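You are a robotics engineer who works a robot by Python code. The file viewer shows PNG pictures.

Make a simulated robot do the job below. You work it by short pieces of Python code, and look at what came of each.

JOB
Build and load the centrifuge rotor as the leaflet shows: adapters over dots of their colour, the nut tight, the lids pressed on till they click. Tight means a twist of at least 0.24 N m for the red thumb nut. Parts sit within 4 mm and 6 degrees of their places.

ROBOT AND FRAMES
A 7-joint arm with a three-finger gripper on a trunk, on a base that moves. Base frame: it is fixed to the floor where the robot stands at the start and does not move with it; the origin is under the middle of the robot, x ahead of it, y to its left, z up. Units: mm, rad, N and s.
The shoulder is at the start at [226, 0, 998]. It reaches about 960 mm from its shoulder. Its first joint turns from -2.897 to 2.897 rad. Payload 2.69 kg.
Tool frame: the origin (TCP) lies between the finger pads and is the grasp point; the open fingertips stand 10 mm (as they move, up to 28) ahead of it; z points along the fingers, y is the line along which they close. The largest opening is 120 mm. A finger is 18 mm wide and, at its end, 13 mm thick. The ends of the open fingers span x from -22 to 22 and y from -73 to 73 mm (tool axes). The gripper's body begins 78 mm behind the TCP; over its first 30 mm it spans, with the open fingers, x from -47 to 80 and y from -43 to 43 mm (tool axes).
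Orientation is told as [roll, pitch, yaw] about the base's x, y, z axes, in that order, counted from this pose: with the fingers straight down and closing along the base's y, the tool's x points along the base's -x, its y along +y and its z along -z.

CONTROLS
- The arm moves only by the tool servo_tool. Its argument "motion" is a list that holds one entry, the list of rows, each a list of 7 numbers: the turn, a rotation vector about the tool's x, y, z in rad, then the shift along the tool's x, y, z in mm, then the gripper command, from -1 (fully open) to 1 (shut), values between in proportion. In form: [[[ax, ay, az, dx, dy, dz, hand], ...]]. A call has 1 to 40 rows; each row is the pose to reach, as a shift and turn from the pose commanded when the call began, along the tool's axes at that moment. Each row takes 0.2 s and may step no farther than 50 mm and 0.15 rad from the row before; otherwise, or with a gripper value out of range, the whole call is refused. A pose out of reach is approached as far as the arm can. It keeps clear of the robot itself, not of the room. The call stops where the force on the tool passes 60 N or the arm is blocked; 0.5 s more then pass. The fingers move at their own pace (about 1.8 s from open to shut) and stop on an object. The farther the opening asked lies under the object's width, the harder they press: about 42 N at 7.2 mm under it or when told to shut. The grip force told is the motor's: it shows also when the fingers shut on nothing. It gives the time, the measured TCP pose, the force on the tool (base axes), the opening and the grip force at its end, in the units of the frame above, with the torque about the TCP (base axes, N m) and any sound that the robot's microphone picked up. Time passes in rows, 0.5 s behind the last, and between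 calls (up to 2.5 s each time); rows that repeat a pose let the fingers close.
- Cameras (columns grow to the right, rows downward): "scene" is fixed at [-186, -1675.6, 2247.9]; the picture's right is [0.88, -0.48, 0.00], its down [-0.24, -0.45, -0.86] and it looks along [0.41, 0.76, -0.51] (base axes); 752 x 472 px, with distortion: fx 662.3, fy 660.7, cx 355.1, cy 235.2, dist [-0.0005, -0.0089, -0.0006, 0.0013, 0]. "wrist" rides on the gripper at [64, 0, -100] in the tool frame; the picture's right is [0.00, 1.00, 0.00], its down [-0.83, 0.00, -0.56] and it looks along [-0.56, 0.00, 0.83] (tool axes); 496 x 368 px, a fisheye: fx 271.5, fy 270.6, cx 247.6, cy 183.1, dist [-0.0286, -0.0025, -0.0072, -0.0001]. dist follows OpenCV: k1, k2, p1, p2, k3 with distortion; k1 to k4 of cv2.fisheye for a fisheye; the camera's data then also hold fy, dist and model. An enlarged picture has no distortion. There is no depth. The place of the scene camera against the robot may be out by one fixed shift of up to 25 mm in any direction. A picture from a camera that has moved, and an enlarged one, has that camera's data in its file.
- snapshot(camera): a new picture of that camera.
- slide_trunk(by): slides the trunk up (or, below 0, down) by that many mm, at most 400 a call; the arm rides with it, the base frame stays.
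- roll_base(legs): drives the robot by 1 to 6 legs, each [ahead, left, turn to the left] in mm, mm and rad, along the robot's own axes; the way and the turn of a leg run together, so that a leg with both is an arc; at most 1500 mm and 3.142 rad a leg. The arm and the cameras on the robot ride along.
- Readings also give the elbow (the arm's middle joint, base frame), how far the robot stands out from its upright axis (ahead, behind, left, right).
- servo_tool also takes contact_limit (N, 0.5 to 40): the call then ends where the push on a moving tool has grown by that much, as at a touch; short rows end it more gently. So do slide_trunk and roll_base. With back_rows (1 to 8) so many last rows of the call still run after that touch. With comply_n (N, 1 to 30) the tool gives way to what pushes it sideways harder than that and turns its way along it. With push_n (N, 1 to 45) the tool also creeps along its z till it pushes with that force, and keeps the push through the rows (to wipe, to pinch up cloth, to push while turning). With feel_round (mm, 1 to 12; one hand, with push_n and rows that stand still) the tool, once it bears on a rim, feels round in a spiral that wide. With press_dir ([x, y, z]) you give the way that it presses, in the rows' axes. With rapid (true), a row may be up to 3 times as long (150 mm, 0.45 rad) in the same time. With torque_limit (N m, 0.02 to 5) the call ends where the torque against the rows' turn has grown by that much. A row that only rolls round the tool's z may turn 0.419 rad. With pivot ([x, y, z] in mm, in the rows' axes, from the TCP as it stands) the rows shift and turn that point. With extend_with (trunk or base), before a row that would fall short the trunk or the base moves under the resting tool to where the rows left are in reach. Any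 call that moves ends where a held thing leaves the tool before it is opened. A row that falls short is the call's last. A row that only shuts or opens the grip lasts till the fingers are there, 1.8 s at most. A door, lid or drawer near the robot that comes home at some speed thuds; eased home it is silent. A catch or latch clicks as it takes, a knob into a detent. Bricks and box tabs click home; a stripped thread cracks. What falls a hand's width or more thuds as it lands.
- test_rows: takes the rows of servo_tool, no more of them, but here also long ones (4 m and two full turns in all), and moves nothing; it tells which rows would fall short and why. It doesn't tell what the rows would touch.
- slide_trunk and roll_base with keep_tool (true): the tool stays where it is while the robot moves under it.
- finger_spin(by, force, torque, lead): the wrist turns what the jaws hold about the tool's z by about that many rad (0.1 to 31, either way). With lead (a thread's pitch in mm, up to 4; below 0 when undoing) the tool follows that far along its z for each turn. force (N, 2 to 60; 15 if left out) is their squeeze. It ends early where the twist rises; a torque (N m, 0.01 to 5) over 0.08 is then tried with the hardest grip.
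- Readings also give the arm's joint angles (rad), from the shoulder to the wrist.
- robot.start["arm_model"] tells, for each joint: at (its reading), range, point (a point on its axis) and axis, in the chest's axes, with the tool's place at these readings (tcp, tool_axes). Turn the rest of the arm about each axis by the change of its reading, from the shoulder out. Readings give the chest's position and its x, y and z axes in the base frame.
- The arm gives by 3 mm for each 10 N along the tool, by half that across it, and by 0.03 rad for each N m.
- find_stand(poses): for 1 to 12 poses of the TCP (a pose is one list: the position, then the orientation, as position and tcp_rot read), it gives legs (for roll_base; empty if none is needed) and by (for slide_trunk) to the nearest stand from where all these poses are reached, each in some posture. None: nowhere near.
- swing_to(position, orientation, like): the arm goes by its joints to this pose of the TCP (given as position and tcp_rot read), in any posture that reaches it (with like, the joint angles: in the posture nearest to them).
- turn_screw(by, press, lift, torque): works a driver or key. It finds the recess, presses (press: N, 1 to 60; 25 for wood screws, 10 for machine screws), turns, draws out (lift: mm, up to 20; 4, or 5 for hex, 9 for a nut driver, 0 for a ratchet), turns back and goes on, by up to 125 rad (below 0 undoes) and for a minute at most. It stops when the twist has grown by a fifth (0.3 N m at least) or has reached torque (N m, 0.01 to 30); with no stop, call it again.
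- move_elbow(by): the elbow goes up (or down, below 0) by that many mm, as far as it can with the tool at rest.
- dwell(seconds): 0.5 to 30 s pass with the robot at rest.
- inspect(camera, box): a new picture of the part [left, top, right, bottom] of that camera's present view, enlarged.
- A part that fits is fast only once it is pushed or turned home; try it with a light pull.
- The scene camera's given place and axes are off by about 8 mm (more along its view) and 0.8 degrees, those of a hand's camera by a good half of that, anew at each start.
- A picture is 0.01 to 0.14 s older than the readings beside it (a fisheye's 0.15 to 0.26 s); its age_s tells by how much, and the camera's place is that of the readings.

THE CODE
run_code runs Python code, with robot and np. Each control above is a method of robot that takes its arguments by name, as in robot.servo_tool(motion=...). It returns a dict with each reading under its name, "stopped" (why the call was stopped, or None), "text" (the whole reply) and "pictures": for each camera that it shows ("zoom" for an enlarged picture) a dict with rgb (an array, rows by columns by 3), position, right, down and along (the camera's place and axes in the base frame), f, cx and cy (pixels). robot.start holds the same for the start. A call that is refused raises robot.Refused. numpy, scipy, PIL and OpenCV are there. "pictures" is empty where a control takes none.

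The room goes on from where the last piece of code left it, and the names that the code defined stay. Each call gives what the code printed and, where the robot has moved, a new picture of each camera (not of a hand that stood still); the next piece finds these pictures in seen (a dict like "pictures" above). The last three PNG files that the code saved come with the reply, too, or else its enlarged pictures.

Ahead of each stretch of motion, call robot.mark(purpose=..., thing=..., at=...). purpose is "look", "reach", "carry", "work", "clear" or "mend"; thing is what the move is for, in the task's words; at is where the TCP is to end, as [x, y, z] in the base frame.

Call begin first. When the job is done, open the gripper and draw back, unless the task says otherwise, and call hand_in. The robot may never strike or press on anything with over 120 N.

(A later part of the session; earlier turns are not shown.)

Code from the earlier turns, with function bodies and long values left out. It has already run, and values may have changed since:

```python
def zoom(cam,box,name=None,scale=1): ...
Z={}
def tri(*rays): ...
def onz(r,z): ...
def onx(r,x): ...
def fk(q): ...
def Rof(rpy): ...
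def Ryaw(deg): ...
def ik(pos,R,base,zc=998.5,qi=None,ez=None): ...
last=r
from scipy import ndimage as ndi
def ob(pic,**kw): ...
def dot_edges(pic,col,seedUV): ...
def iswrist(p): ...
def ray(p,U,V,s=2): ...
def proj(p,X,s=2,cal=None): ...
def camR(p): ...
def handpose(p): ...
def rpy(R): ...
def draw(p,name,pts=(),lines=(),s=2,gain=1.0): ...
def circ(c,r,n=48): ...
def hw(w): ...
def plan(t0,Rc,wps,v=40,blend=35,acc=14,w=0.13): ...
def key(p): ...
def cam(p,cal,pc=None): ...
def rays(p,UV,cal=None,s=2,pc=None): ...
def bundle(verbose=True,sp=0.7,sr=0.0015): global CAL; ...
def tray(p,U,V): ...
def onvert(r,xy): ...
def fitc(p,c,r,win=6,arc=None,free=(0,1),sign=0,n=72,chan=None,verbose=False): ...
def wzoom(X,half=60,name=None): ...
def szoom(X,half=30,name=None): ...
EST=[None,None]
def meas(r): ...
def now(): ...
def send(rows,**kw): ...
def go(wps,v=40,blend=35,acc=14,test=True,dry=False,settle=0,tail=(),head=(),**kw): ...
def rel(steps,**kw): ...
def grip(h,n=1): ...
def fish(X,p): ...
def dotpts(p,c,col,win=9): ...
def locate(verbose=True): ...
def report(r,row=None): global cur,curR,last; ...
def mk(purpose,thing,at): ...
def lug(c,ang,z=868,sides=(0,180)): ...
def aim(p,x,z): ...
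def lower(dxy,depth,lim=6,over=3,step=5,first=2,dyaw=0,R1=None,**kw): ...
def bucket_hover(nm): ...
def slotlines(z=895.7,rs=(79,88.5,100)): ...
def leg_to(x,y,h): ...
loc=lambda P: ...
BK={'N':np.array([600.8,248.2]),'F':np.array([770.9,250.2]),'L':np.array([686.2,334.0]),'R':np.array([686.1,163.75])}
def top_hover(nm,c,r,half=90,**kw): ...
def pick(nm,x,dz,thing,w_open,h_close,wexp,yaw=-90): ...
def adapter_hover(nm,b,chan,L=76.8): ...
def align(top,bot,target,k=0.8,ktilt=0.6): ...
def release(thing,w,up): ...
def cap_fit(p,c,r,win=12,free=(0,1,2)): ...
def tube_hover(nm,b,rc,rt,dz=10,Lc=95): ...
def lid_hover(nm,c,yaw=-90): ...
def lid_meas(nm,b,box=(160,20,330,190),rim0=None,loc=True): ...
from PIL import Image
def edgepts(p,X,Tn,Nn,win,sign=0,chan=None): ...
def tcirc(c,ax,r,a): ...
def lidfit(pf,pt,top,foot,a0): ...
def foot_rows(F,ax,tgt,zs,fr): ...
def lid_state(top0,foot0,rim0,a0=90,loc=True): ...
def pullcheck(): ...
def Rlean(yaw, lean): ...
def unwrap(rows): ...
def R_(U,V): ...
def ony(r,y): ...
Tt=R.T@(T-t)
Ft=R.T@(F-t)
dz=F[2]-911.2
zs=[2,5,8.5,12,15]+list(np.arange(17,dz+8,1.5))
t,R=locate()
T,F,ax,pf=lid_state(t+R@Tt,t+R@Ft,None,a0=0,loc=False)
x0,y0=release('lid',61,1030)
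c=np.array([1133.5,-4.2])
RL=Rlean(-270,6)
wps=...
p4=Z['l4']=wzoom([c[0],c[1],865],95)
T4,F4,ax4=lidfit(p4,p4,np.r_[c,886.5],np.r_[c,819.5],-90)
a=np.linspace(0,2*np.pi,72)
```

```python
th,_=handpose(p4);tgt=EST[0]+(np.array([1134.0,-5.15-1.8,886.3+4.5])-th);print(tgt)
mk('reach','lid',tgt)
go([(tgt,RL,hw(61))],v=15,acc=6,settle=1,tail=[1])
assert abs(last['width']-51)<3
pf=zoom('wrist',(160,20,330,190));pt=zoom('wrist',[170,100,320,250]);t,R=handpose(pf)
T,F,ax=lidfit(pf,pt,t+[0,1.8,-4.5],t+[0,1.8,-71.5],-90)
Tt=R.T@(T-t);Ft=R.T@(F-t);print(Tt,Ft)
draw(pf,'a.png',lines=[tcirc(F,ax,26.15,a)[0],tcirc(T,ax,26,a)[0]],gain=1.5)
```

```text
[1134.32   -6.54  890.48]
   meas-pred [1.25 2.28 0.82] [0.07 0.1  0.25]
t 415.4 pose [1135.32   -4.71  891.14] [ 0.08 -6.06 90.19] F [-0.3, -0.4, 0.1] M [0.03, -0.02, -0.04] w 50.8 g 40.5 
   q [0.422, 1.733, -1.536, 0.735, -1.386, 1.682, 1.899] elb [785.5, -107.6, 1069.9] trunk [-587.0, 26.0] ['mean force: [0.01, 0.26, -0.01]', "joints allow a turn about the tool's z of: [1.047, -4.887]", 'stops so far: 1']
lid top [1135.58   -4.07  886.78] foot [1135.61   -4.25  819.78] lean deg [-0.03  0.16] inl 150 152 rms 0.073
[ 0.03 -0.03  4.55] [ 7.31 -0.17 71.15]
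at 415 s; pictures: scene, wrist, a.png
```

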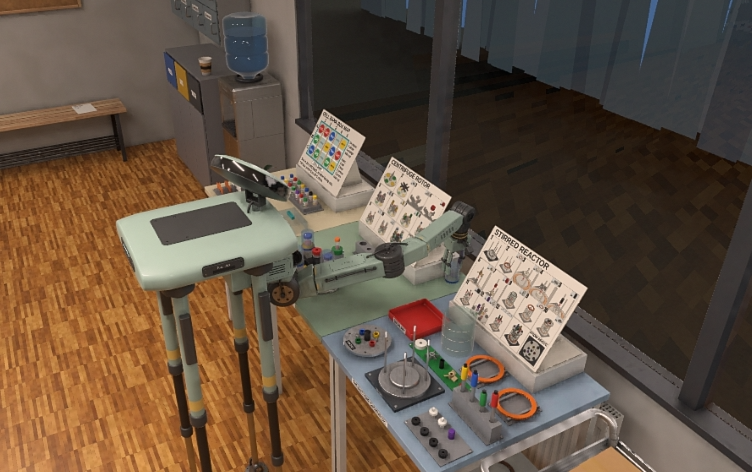

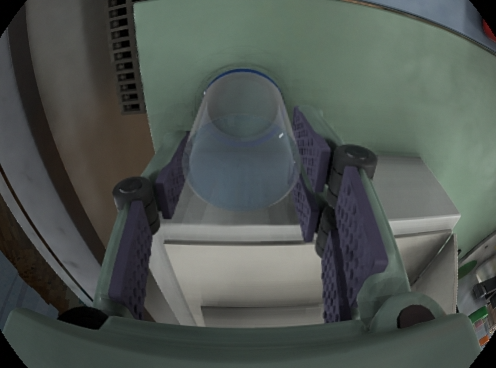

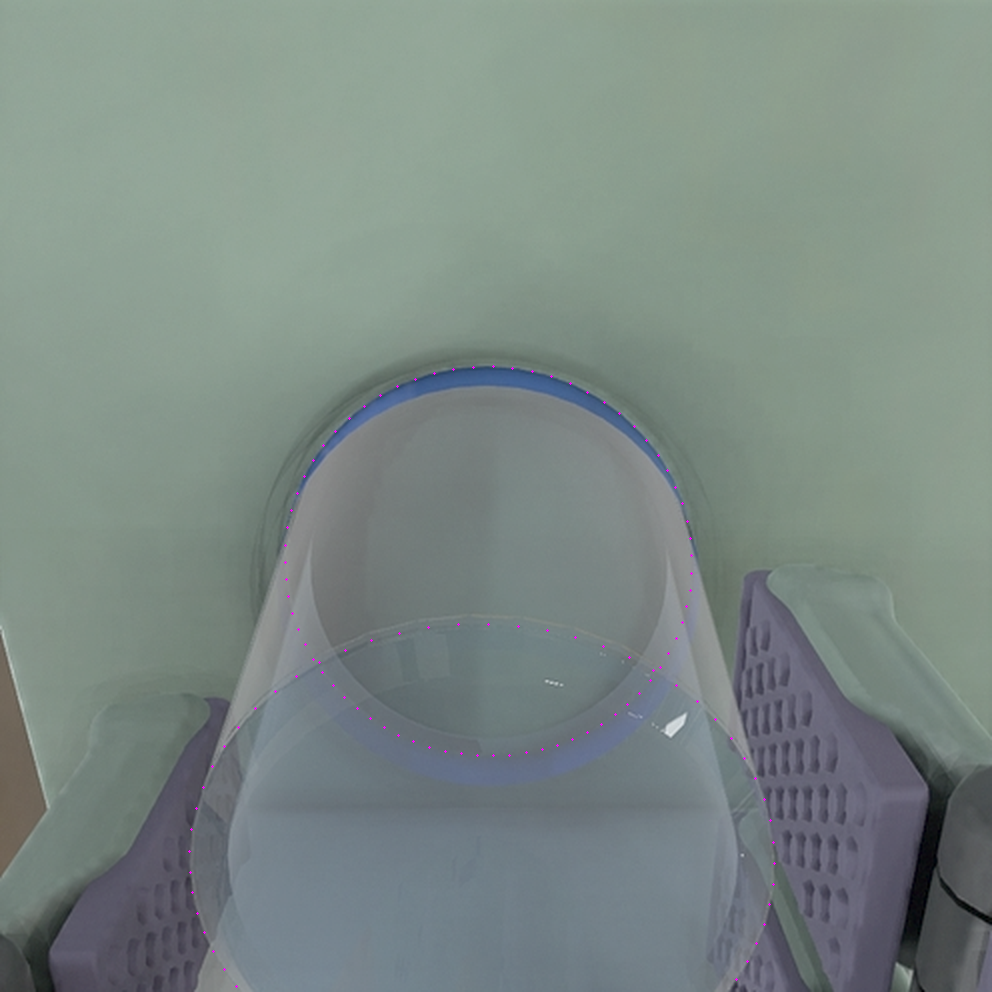

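```python
RF=Rlean(-180,6.15);b=BK['F']
ph=np.array([b[0],b[1],980.5])-RF@Ft;print(ph)
mk('carry','lid',ph)
x0,y0=EST[0][:2]
go([((x0-6,y0-24,935),RL,None),((1040,-55,985),Rlean(-268,6.1),None),((890,40,1048),Rlean(-235,6.1),None),(ph,RF,None)],v=42,blend=35,settle=2)
t,R=locate();EST[:]=t,R;print(t,rpy(R))
T,F,ax,pf=lid_state(t+R@Tt,t+R@Ft,None,a0=0,loc=False)
pz=zoom('wrist',(185,25,305,145))
xr,_=fitc(pz,[b[0],b[1],911.2],26,free=(0,1),verbose=True,win=6,arc=[(-55,55)],n=160,sign=-1)
xa,_=fitc(pz,[xr[0],xr[1],927.6],21.5,free=(0,1),verbose=True,win=7,arc=[(50,135),(-135,-50)],n=160)
draw(pz,'b.png',lines=[circ(xa[:3],21.5),circ(xr[:3],26)],gain=1.3)
```

```text
[ 771.26  250.03 1052.02]
   meas-pred [ 0.41  1.39 -3.53] [-0.12 -0.11 -0.12]
t 419.8 pose [ 771.66  251.42 1048.5 ] [  0.12  -6.04 179.86] F [-0.3, -0.3, 0.2] M [-0.01, 0.0, 0.0] w 50.8 g 40.9 
   q [0.372, 1.943, -1.121, 1.789, -0.976, 1.894, 1.618] elb [768.0, -83.0, 1156.0] trunk [-587.0, 26.0] ['mean force: [-0.15, 0.32, -0.58]', "joints allow a turn about the tool's z of: [1.396, -4.712]", 'stops so far: 1']
locate [('dF', 19), ('dL', 19), ('dR', 27)] [-0.46  0.4   0.69] [ 1.62  1.6  -0.36] rms 0.05
[ 772.11  251.22 1049.6 ] [  0.09  -6.16 179.86]
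lid top [ 771.7   251.24 1045.29] foot [771.85 251.29 978.29] lean deg [-0.13 -0.04] inl 150 151 rms 0.08
fit [771.03 250.16 911.2   26.  ] inl 48 / 48 rms 0.03
fit [771.22 249.63 927.6   21.5 ] inl 58 / 74 rms 0.1
at 420 s; pictures: scene, wrist, a.png, b.png
```

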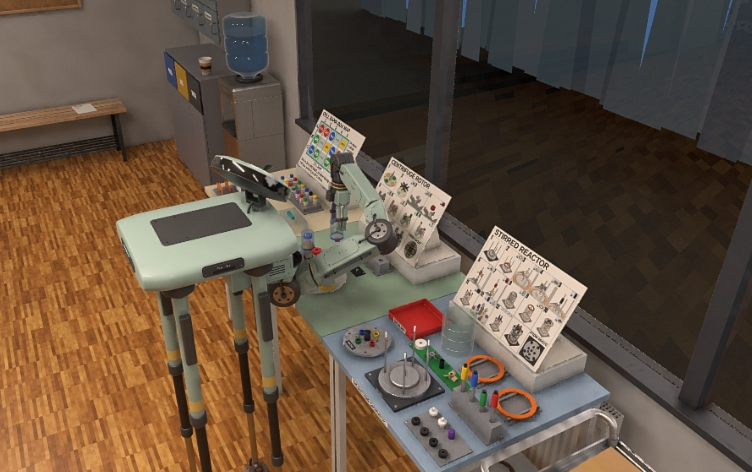

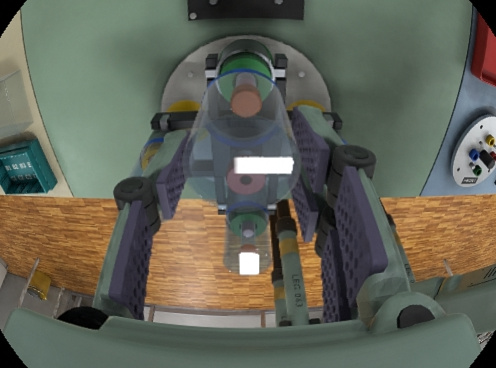

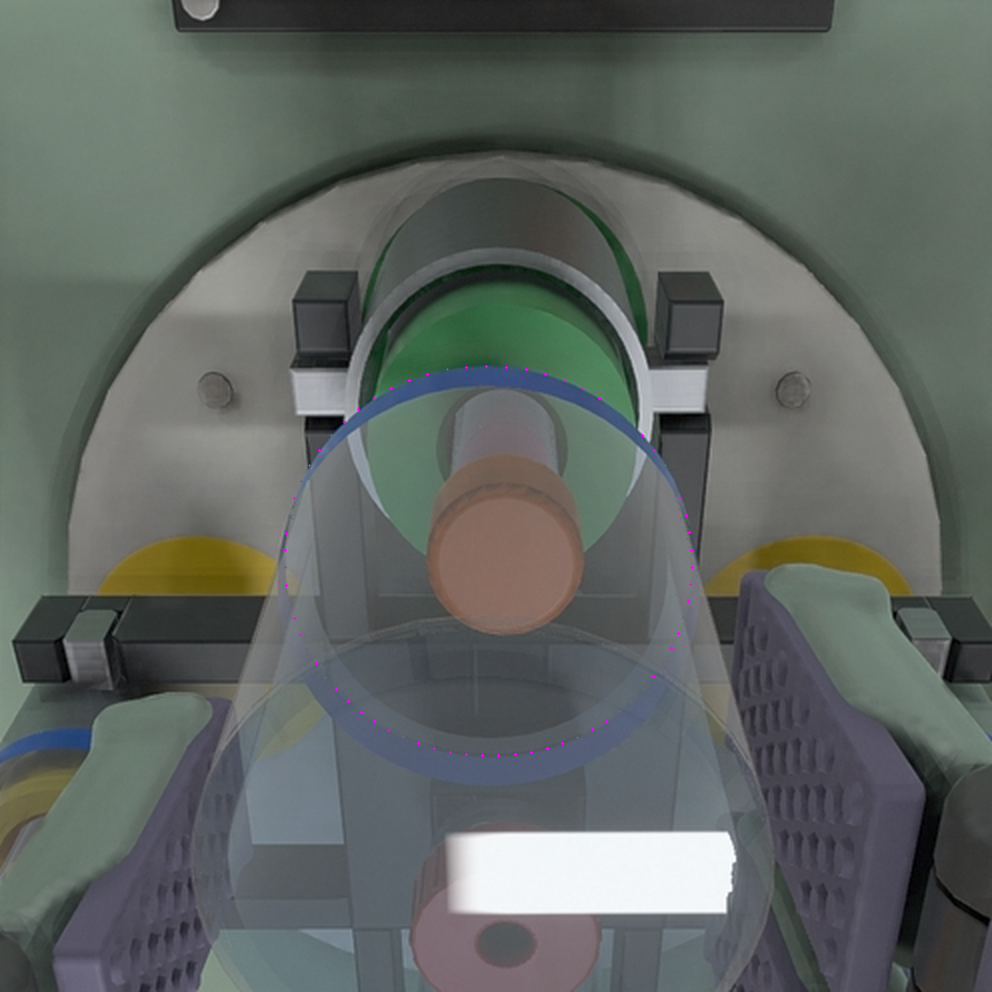

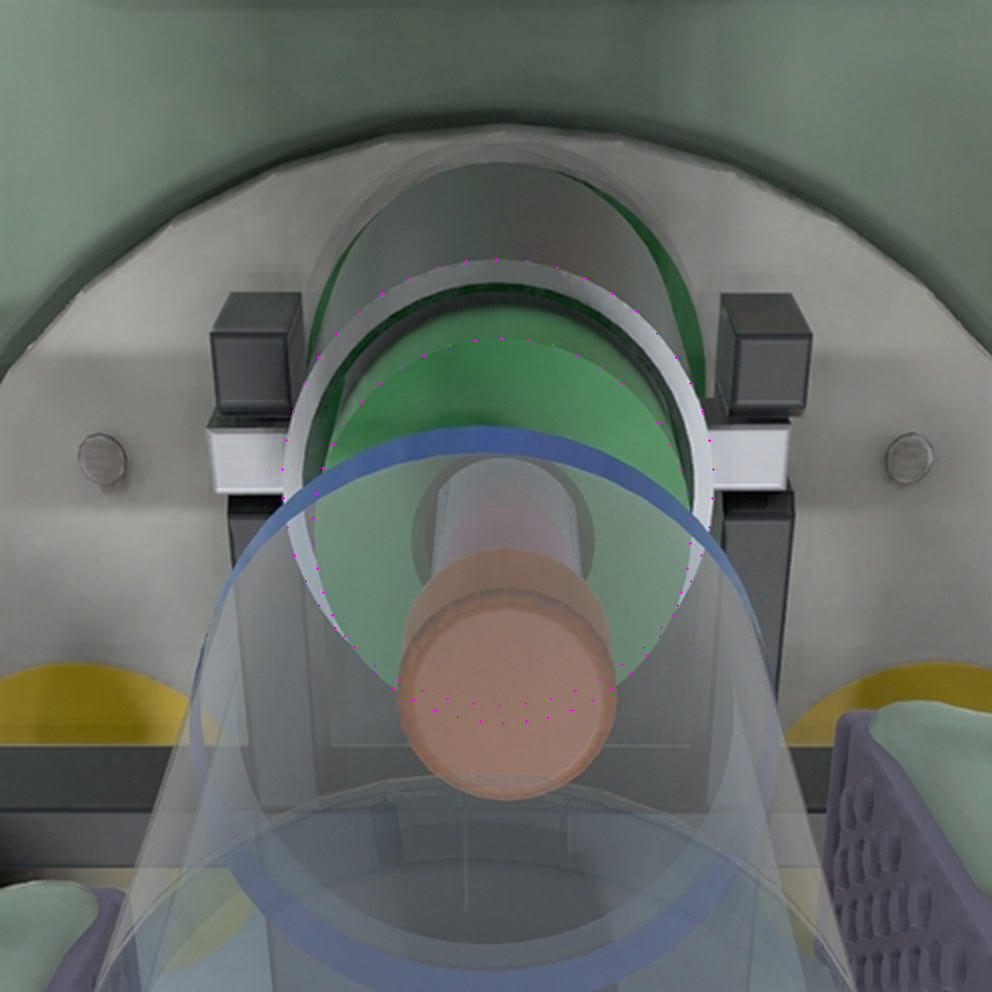

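```python
Tt=R.T@(T-t);Ft=R.T@(F-t)
tg=F[:2]+0.8*(np.array([771.15,249.8])-F[:2])
dz=F[2]-933.5
mk('carry','lid',[771.4,249.8,t[2]-dz])
zs=list(np.array([0.1,0.3,0.55,0.78,0.93,1,1,1])*dz)
r=send(foot_rows(F,ax,tg,zs,[0.3,0.7,1,1,1,1,1,1]))
t,R=locate();EST[:]=t,R;print(t,rpy(R))
T,F,ax,pf=lid_state(t+R@Tt,t+R@Ft,None,a0=0,loc=False)
pz=zoom('wrist',(185,35,305,155))
xa,_=fitc(pz,xa[:3],21.5,free=(0,1),verbose=True,win=6,arc=[(50,135),(-135,-50)],n=160)
xr,_=fitc(pz,xr[:3],26,free=(0,1),verbose=True,win=5,arc=[(-50,50)],n=160,sign=-1)
draw(pz,'a.png',lines=[circ(xa[:3],21.5),circ(xr[:3],26)],gain=1.3)
```

```text
meas-pred [ 0.24 -0.13  0.56] [-0.03 -0.31 -0.09]
t 421.5 pose [ 771.91  249.98 1005.26] [  0.15  -6.04 179.79] F [-0.4, 0.0, -1.3] M [0.01, -0.01, 0.01] w 50.8 g 39.9 
   q [0.4, 1.887, -1.175, 1.88, -1.028, 1.826, 1.628] elb [773.1, -96.0, 1133.7] trunk [-587.0, 26.0] ['mean force: [0.11, 0.2, -0.11]', "joints allow a turn about the tool's z of: [1.396, -4.712]", 'stops so far: 1']
locate [('dF', 21), ('dL', 15), ('dR', 9)] [-2.06 -0.1   0.26] [-0.15  1.94 -0.14] rms 0.35
[ 770.97  249.11 1005.55] [  0.26  -6.06 179.8 ]
lid top [ 770.58  249.11 1001.21] foot [770.81 248.95 934.22] lean deg [-0.2   0.14] inl 155 155 rms 0.068
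fit [770.85 249.72 927.6   21.5 ] inl 68 / 74 rms 0.09
fit [770.67 250.27 911.2   26.  ] inl 33 / 44 rms 0.07
at 422 s; pictures: scene, wrist, a.png
```

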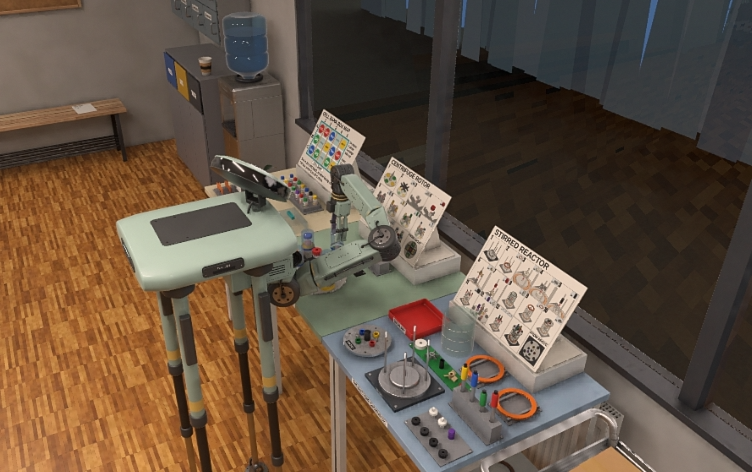

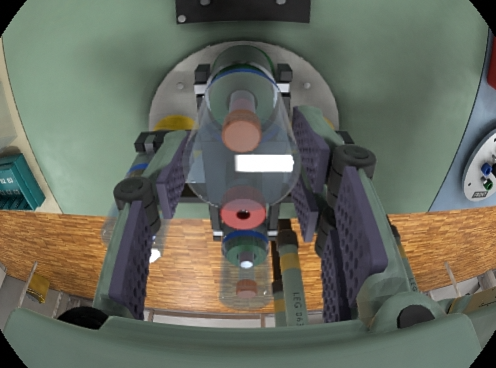

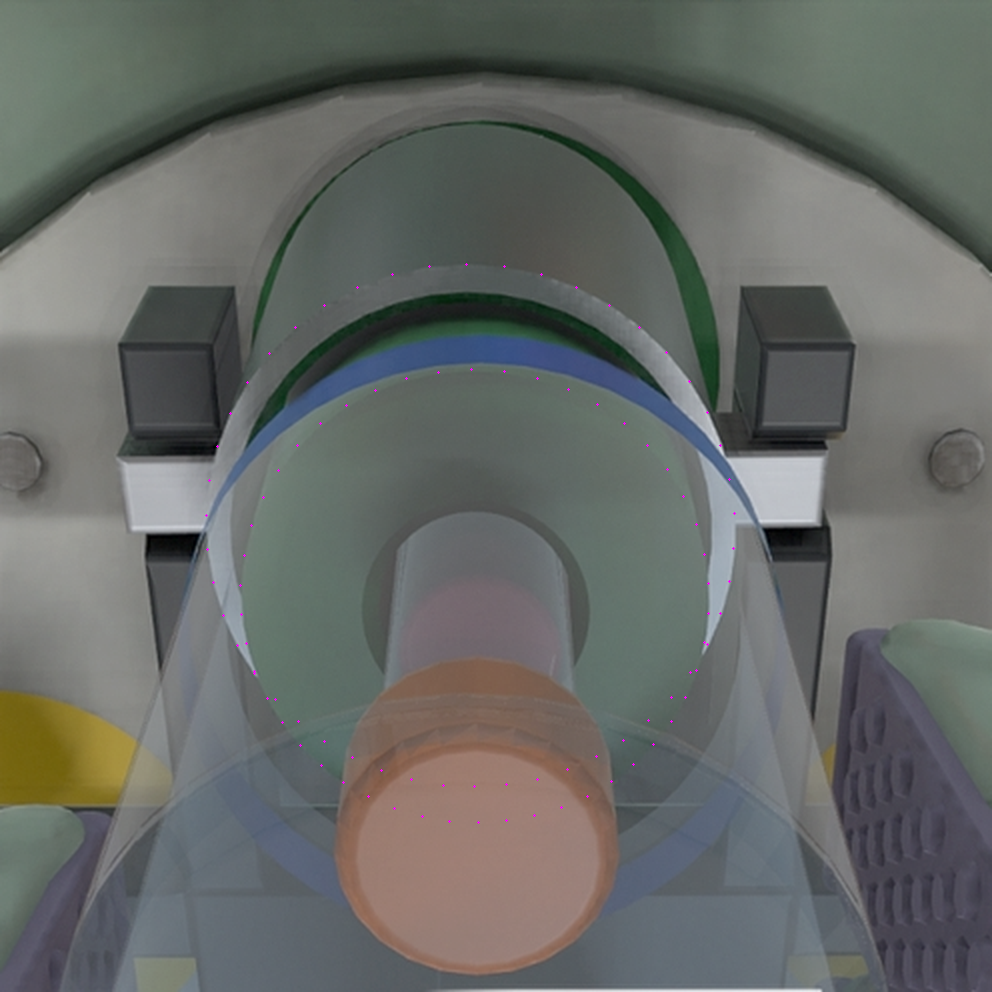

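```python
dz=F[2]-911.2
mk('work','lid',[771,250.1,t[2]-dz])
zs=[2,5,8.5,12,15.5,18.5]+list(np.arange(20.5,dz+8,1.5))
r=send(foot_rows(F,ax,[770.75,250.1],zs,[0.7,0.7,0.7,0.85]+[0.9]*(len(zs)-4)),contact_limit=12)
t,R=locate();print(t,rpy(R))
T,F,ax,pf=lid_state(t+R@Tt,t+R@Ft,None,a0=0,loc=False)
```

```text
t 424.4 pose [772.45 249.69 984.11] [ -0.04  -6.01 179.81] F [0.3, -0.9, 0.2] M [0.08, 0.03, -0.04] w 50.8 g 40.1 
   q [0.4, 1.845, -1.201, 1.915, -1.07, 1.805, 1.641] elb [777.3, -97.1, 1118.6] trunk [-587.0, 26.0] ["joints allow a turn about the tool's z of: [1.571, -4.712]", 'heard: snap', 'stops so far: 1', "stopped in row 12: the force on the tool changed by as much as was asked; the commanded pose now lies on the row's line, as far along as the tool got"]
locate [('dF', 15), ('dL', 25)] [-2.29  0.3  -0.17] [ 0.17  1.22 -1.77] rms 0.05
[771.3  249.42 984.04] [ -0.08  -6.08 179.79]
lid top [770.93 249.46 979.74] foot [771.1  249.7  912.74] lean deg [-0.15 -0.2 ] inl 155 155 rms 0.069
at 424 s; pictures: scene, wrist, a.png
```

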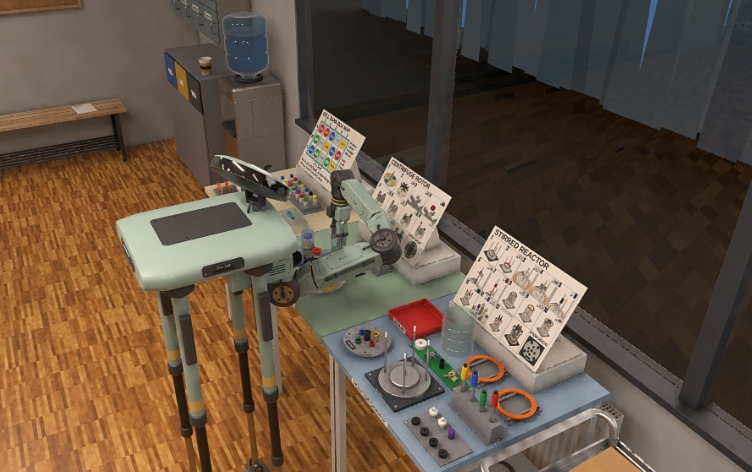

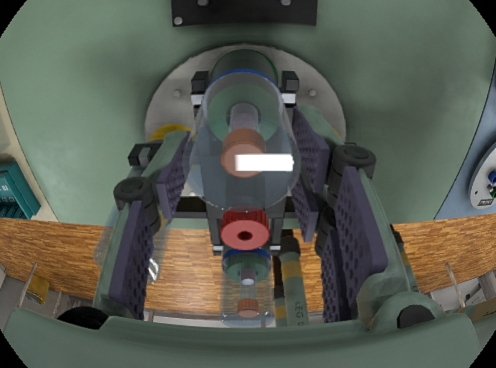

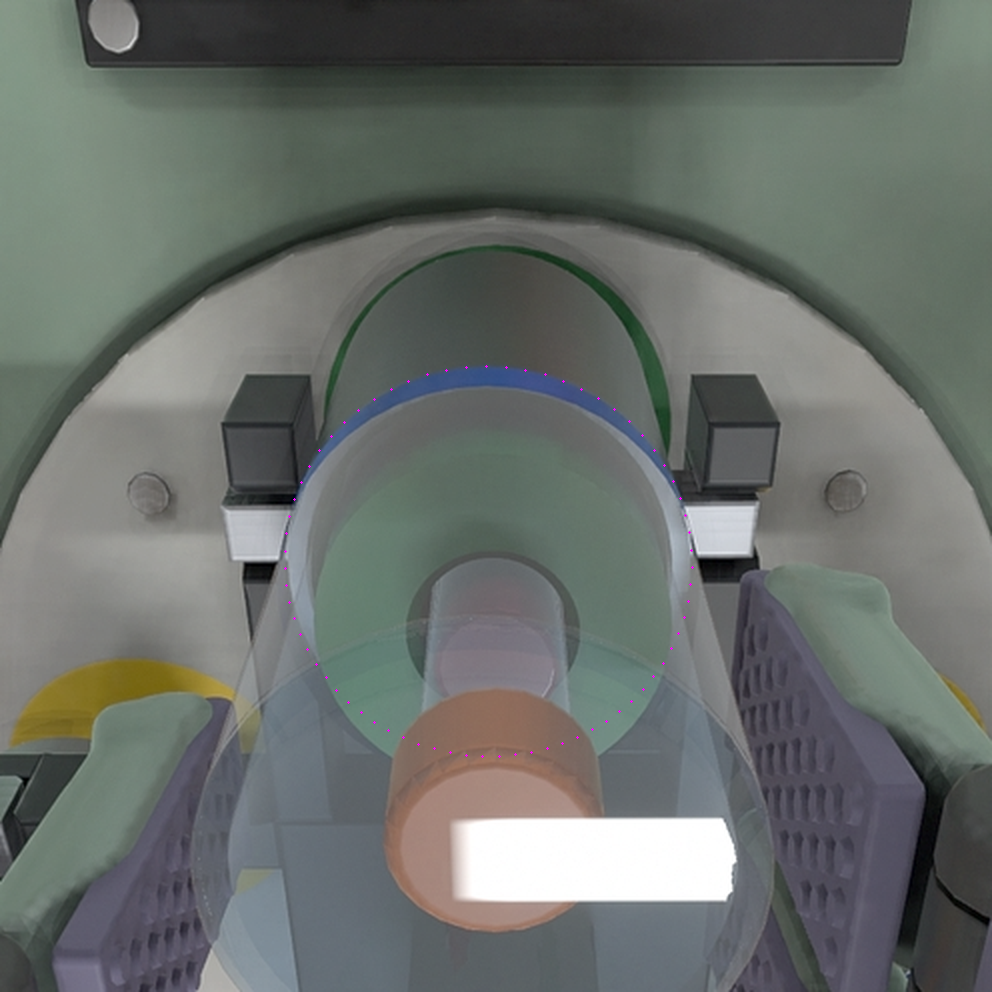

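```python
pullcheck()
```

```text
meas-pred [-0.65  1.06 -1.11] [-0.19  0.09 -0.05]
t 425.3 pose [772.13 250.21 987.56] [  0.06  -6.06 179.77] F [-0.2, -0.7, -2.9] M [-0.03, 0.03, 0.01] w 50.8 g 40.2 
   q [0.396, 1.85, -1.197, 1.909, -1.065, 1.808, 1.639] elb [775.6, -94.1, 1119.3] trunk [-587.0, 26.0] ['mean force: [-0.14, -0.22, -3.14]', "joints allow a turn about the tool's z of: [1.571, -4.712]", 'stops so far: 1']
rose [0.07 0.74 2.34]
at 425 s; pictures: scene, wrist, a.png
```

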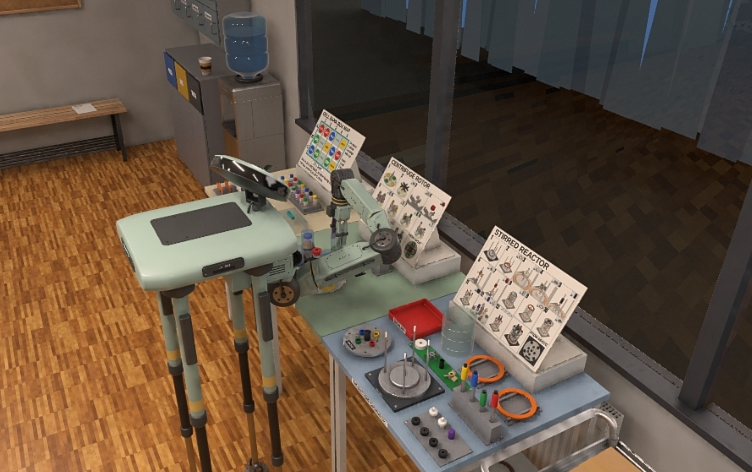

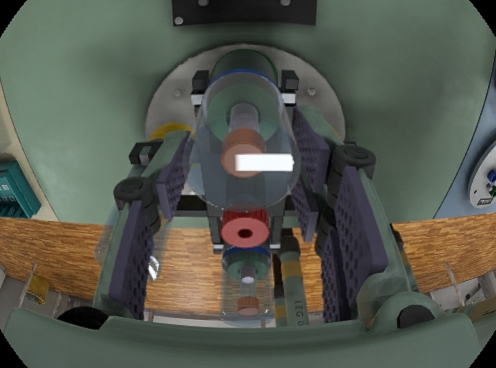

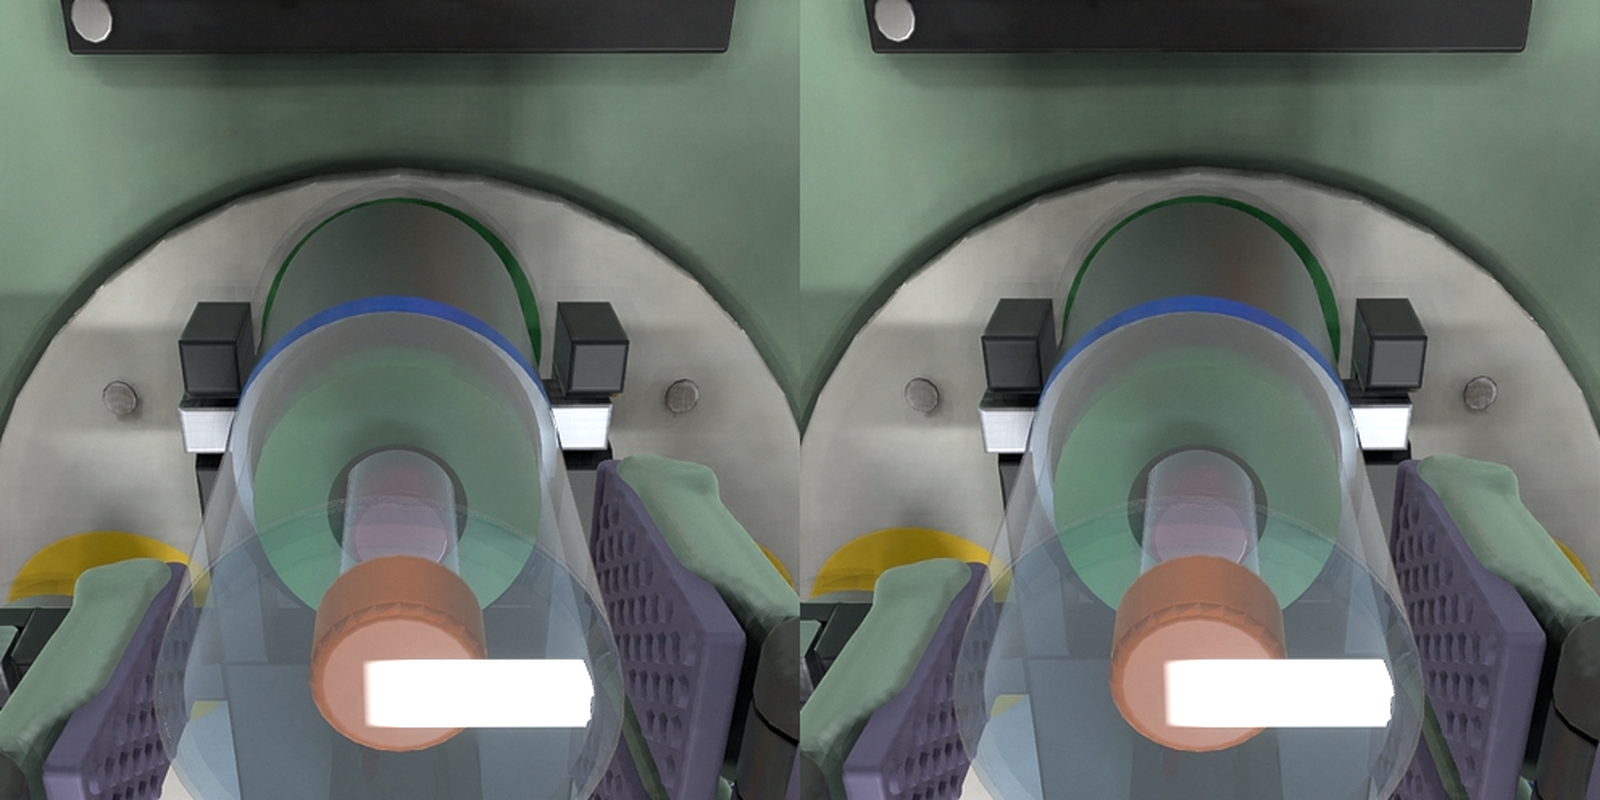

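```python
mk('work','lid',EST[0]+[0,0,-4.3])
r=rel([((0,0,-z),None) for z in (2.5,4.3,4.3)])
mk('clear','lid',[735,250,1125]);grip(hw(62))
x0,y0=EST[0][:2]
wps=[((x0+3,y0,1030),RF,hw(75)),((735,250,1125),Ryaw(-180),-1)]
go(wps,v=28,blend=20,settle=2,dry=True)
go(wps,v=28,blend=20,settle=2)
t,R=locate();print(t,rpy(R))
pfin=Z['fin']=wzoom([685.5,249.2,930],150,'a.png')
szoom([686,250,900],90,'b.png')
```

```text
meas-pred [0.38 0.17 0.92] [ 0.04  0.16 -0.03]
t 426.0 pose [772.32 250.3  983.72] [  0.04  -6.14 179.76] F [-0.6, -0.4, 1.2] M [0.03, 0.01, 0.0] w 50.8 g 40.1 
   q [0.4, 1.845, -1.203, 1.911, -1.066, 1.805, 1.639] elb [779.7, -97.3, 1117.5] trunk [-587.0, 26.0] ["joints allow a turn about the tool's z of: [1.571, -4.712]", 'stops so far: 1']
   meas-pred [-0.02  0.06 -1.19] [ 0.03  0.12 -0.06]
t 426.8 pose [772.3  250.32 983.12] [  0.02  -6.2  179.73] F [0.2, -0.1, 0.2] M [0.01, -0.03, 0.0] w 61.5 g 0.0 
   q [0.4, 1.843, -1.204, 1.913, -1.068, 1.803, 1.639] elb [779.7, -97.3, 1117.5] trunk [-587.0, 26.0] ['mean force: [-0.31, -0.02, 0.71]', "joints allow a turn about the tool's z of: [1.571, -4.712]", 'stops so far: 1']
9 every row is in reach
   meas-pred [ 1.36  0.57 -0.75] [-0.06  0.28  0.06]
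t 428.7 pose [ 736.09  250.46 1124.4 ] [   0.05   -0.23 -179.95] F [-0.5, 0.1, -0.2] M [0.01, 0.0, -0.02] w 119.6 g 0.0 
   q [0.363, 2.079, -0.99, 1.758, -0.906, 1.962, 1.681] elb [740.5, -74.4, 1200.0] trunk [-587.0, 26.0] ['mean force: [0.18, -0.02, 0.29]', "joints allow a turn about the tool's z of: [1.396, -4.712]", 'stops so far: 1']
locate [('dL', 33), ('dR', 29)] [-1.47 -0.17 -0.27] [-0.44  0.37  0.09] rms 0.09
[ 736.11  250.02 1124.07] [   0.09   -0.3  -179.96]
at 429 s; pictures: scene, wrist, a.png, b.png
```

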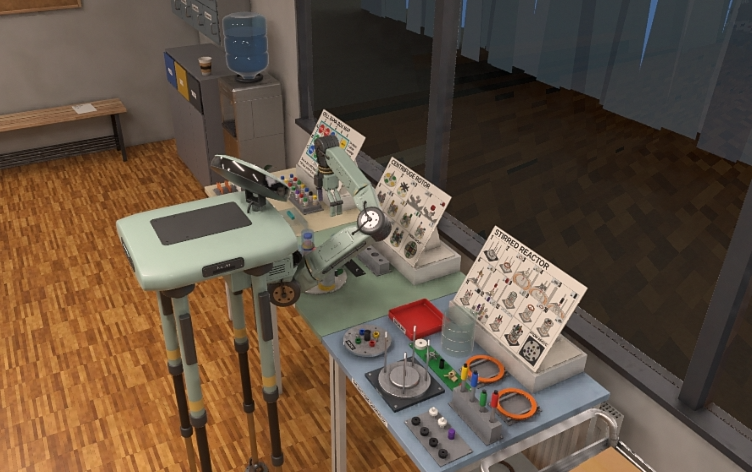

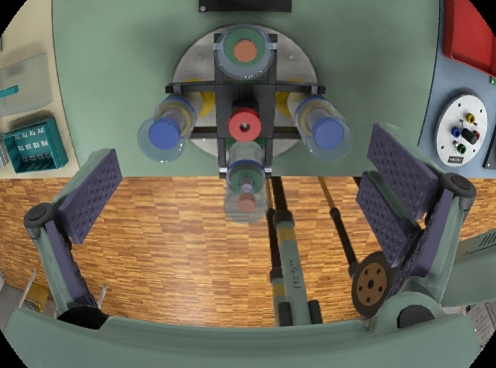

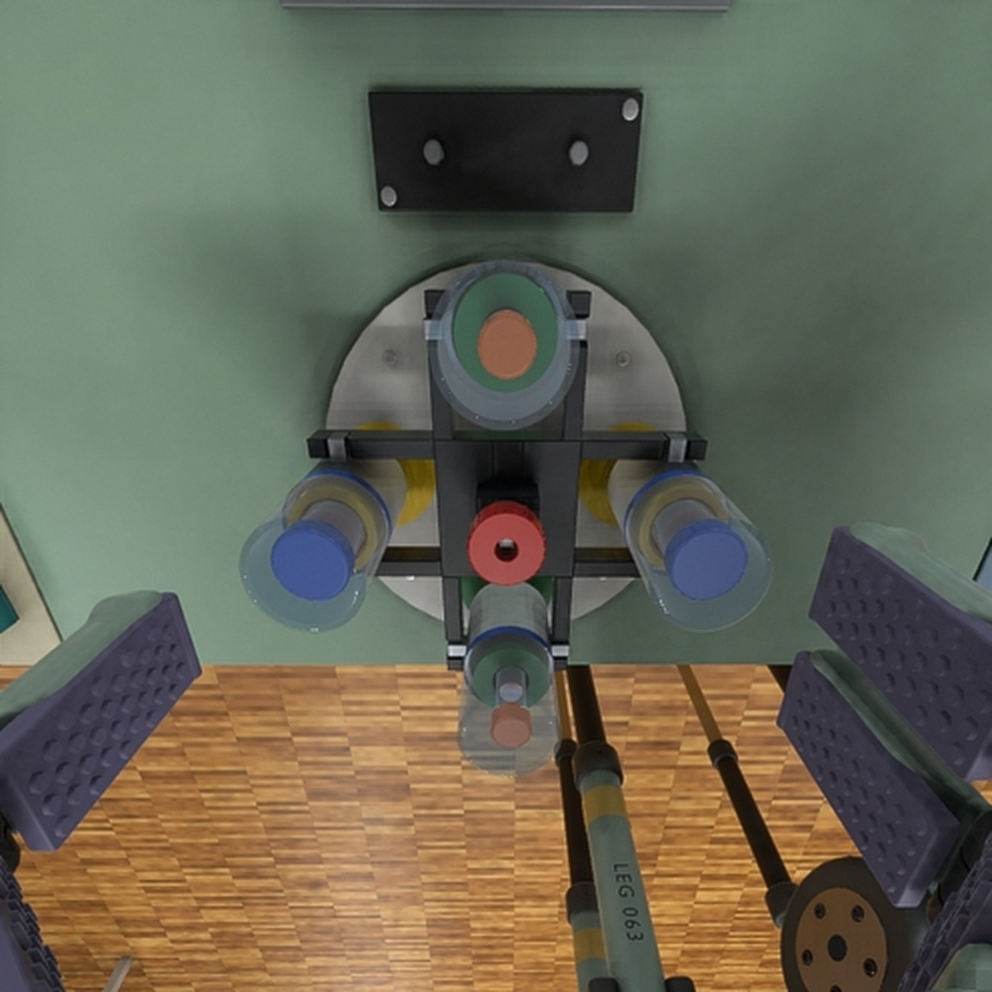

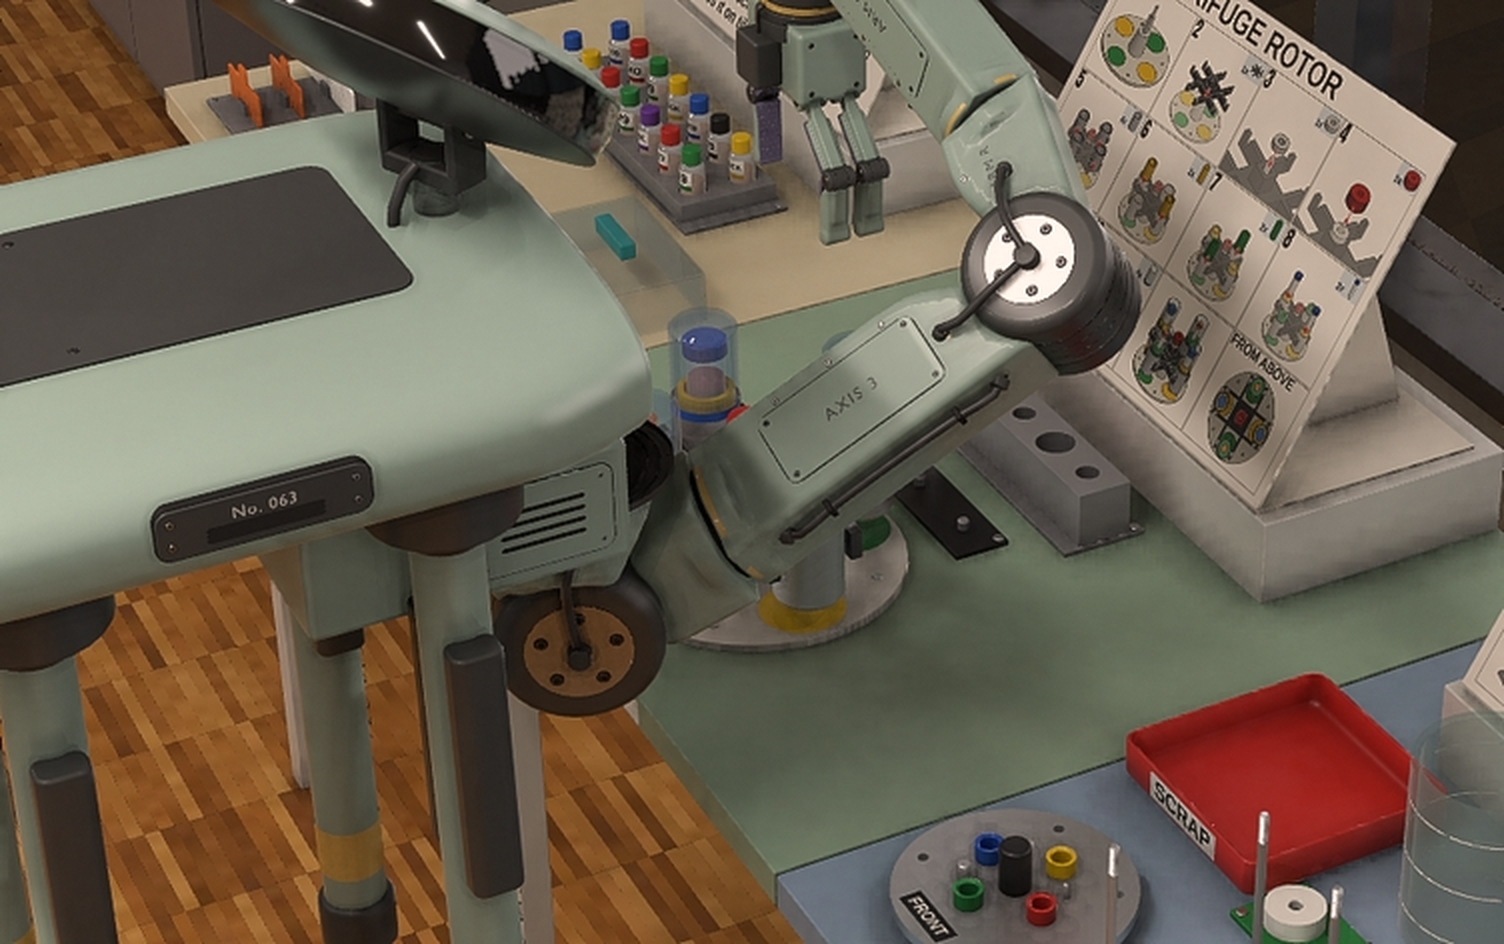

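```python
tiles=[]
for nm in 'FLRN':
    b=BK[nm];p=wzoom([b[0],b[1],945],60)
    xt,_=fitc(p,[b[0],b[1],979.3],26,free=(0,1),win=10,n=120)
    xt,_=fitc(p,xt[:3],26,free=(0,1),win=4,n=120,verbose=True)
    print(nm,'lid top off bucket place',(xt[:2]-b).round(1))
    draw(p,'t.png',lines=[circ(xt[:3],26),circ([b[0],b[1],912.3],26.15)],gain=1.25);tiles.append(np.array(Image.open('t.png').convert('RGB').resize((750,750),Image.LANCZOS)))
Image.fromarray(np.concatenate([np.concatenate(tiles[:2],1),np.concatenate(tiles[2:],1)],0)).save('a.png')
s0=robot.start['pictures']['scene']['rgb'];s1=robot.snapshot(camera='scene')['pictures']['scene']['rgb']
Image.fromarray(np.concatenate([s0[100:472,190:640],s1[100:472,190:640]],1)).resize((1980,818),Image.LANCZOS).save('b.png')
d=np.abs(ndi.gaussian_filter(s0.astype(float),(1,1,0))-ndi.gaussian_filter(s1.astype(float),(1,1,0))).max(2)
Image.fromarray(np.clip(d*4,0,255).astype('uint8')).resize((1504,944)).save('c.png')
```

```text
fit [771.22 249.7  979.3   26.  ] inl 105 / 120 rms 0.08
F lid top off bucket place [ 0.3 -0.5]
fit [686.17 334.17 979.3   26.  ] inl 104 / 120 rms 0.14
L lid top off bucket place [-0.   0.2]
fit [686.61 162.97 979.3   26.  ] inl 93 / 120 rms 0.13
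R lid top off bucket place [ 0.5 -0.8]
fit [600.1  247.71 979.3   26.  ] inl 80 / 120 rms 0.16
N lid top off bucket place [-0.7 -0.5]
at 429 s; pictures: a.png, b.png, c.png
```

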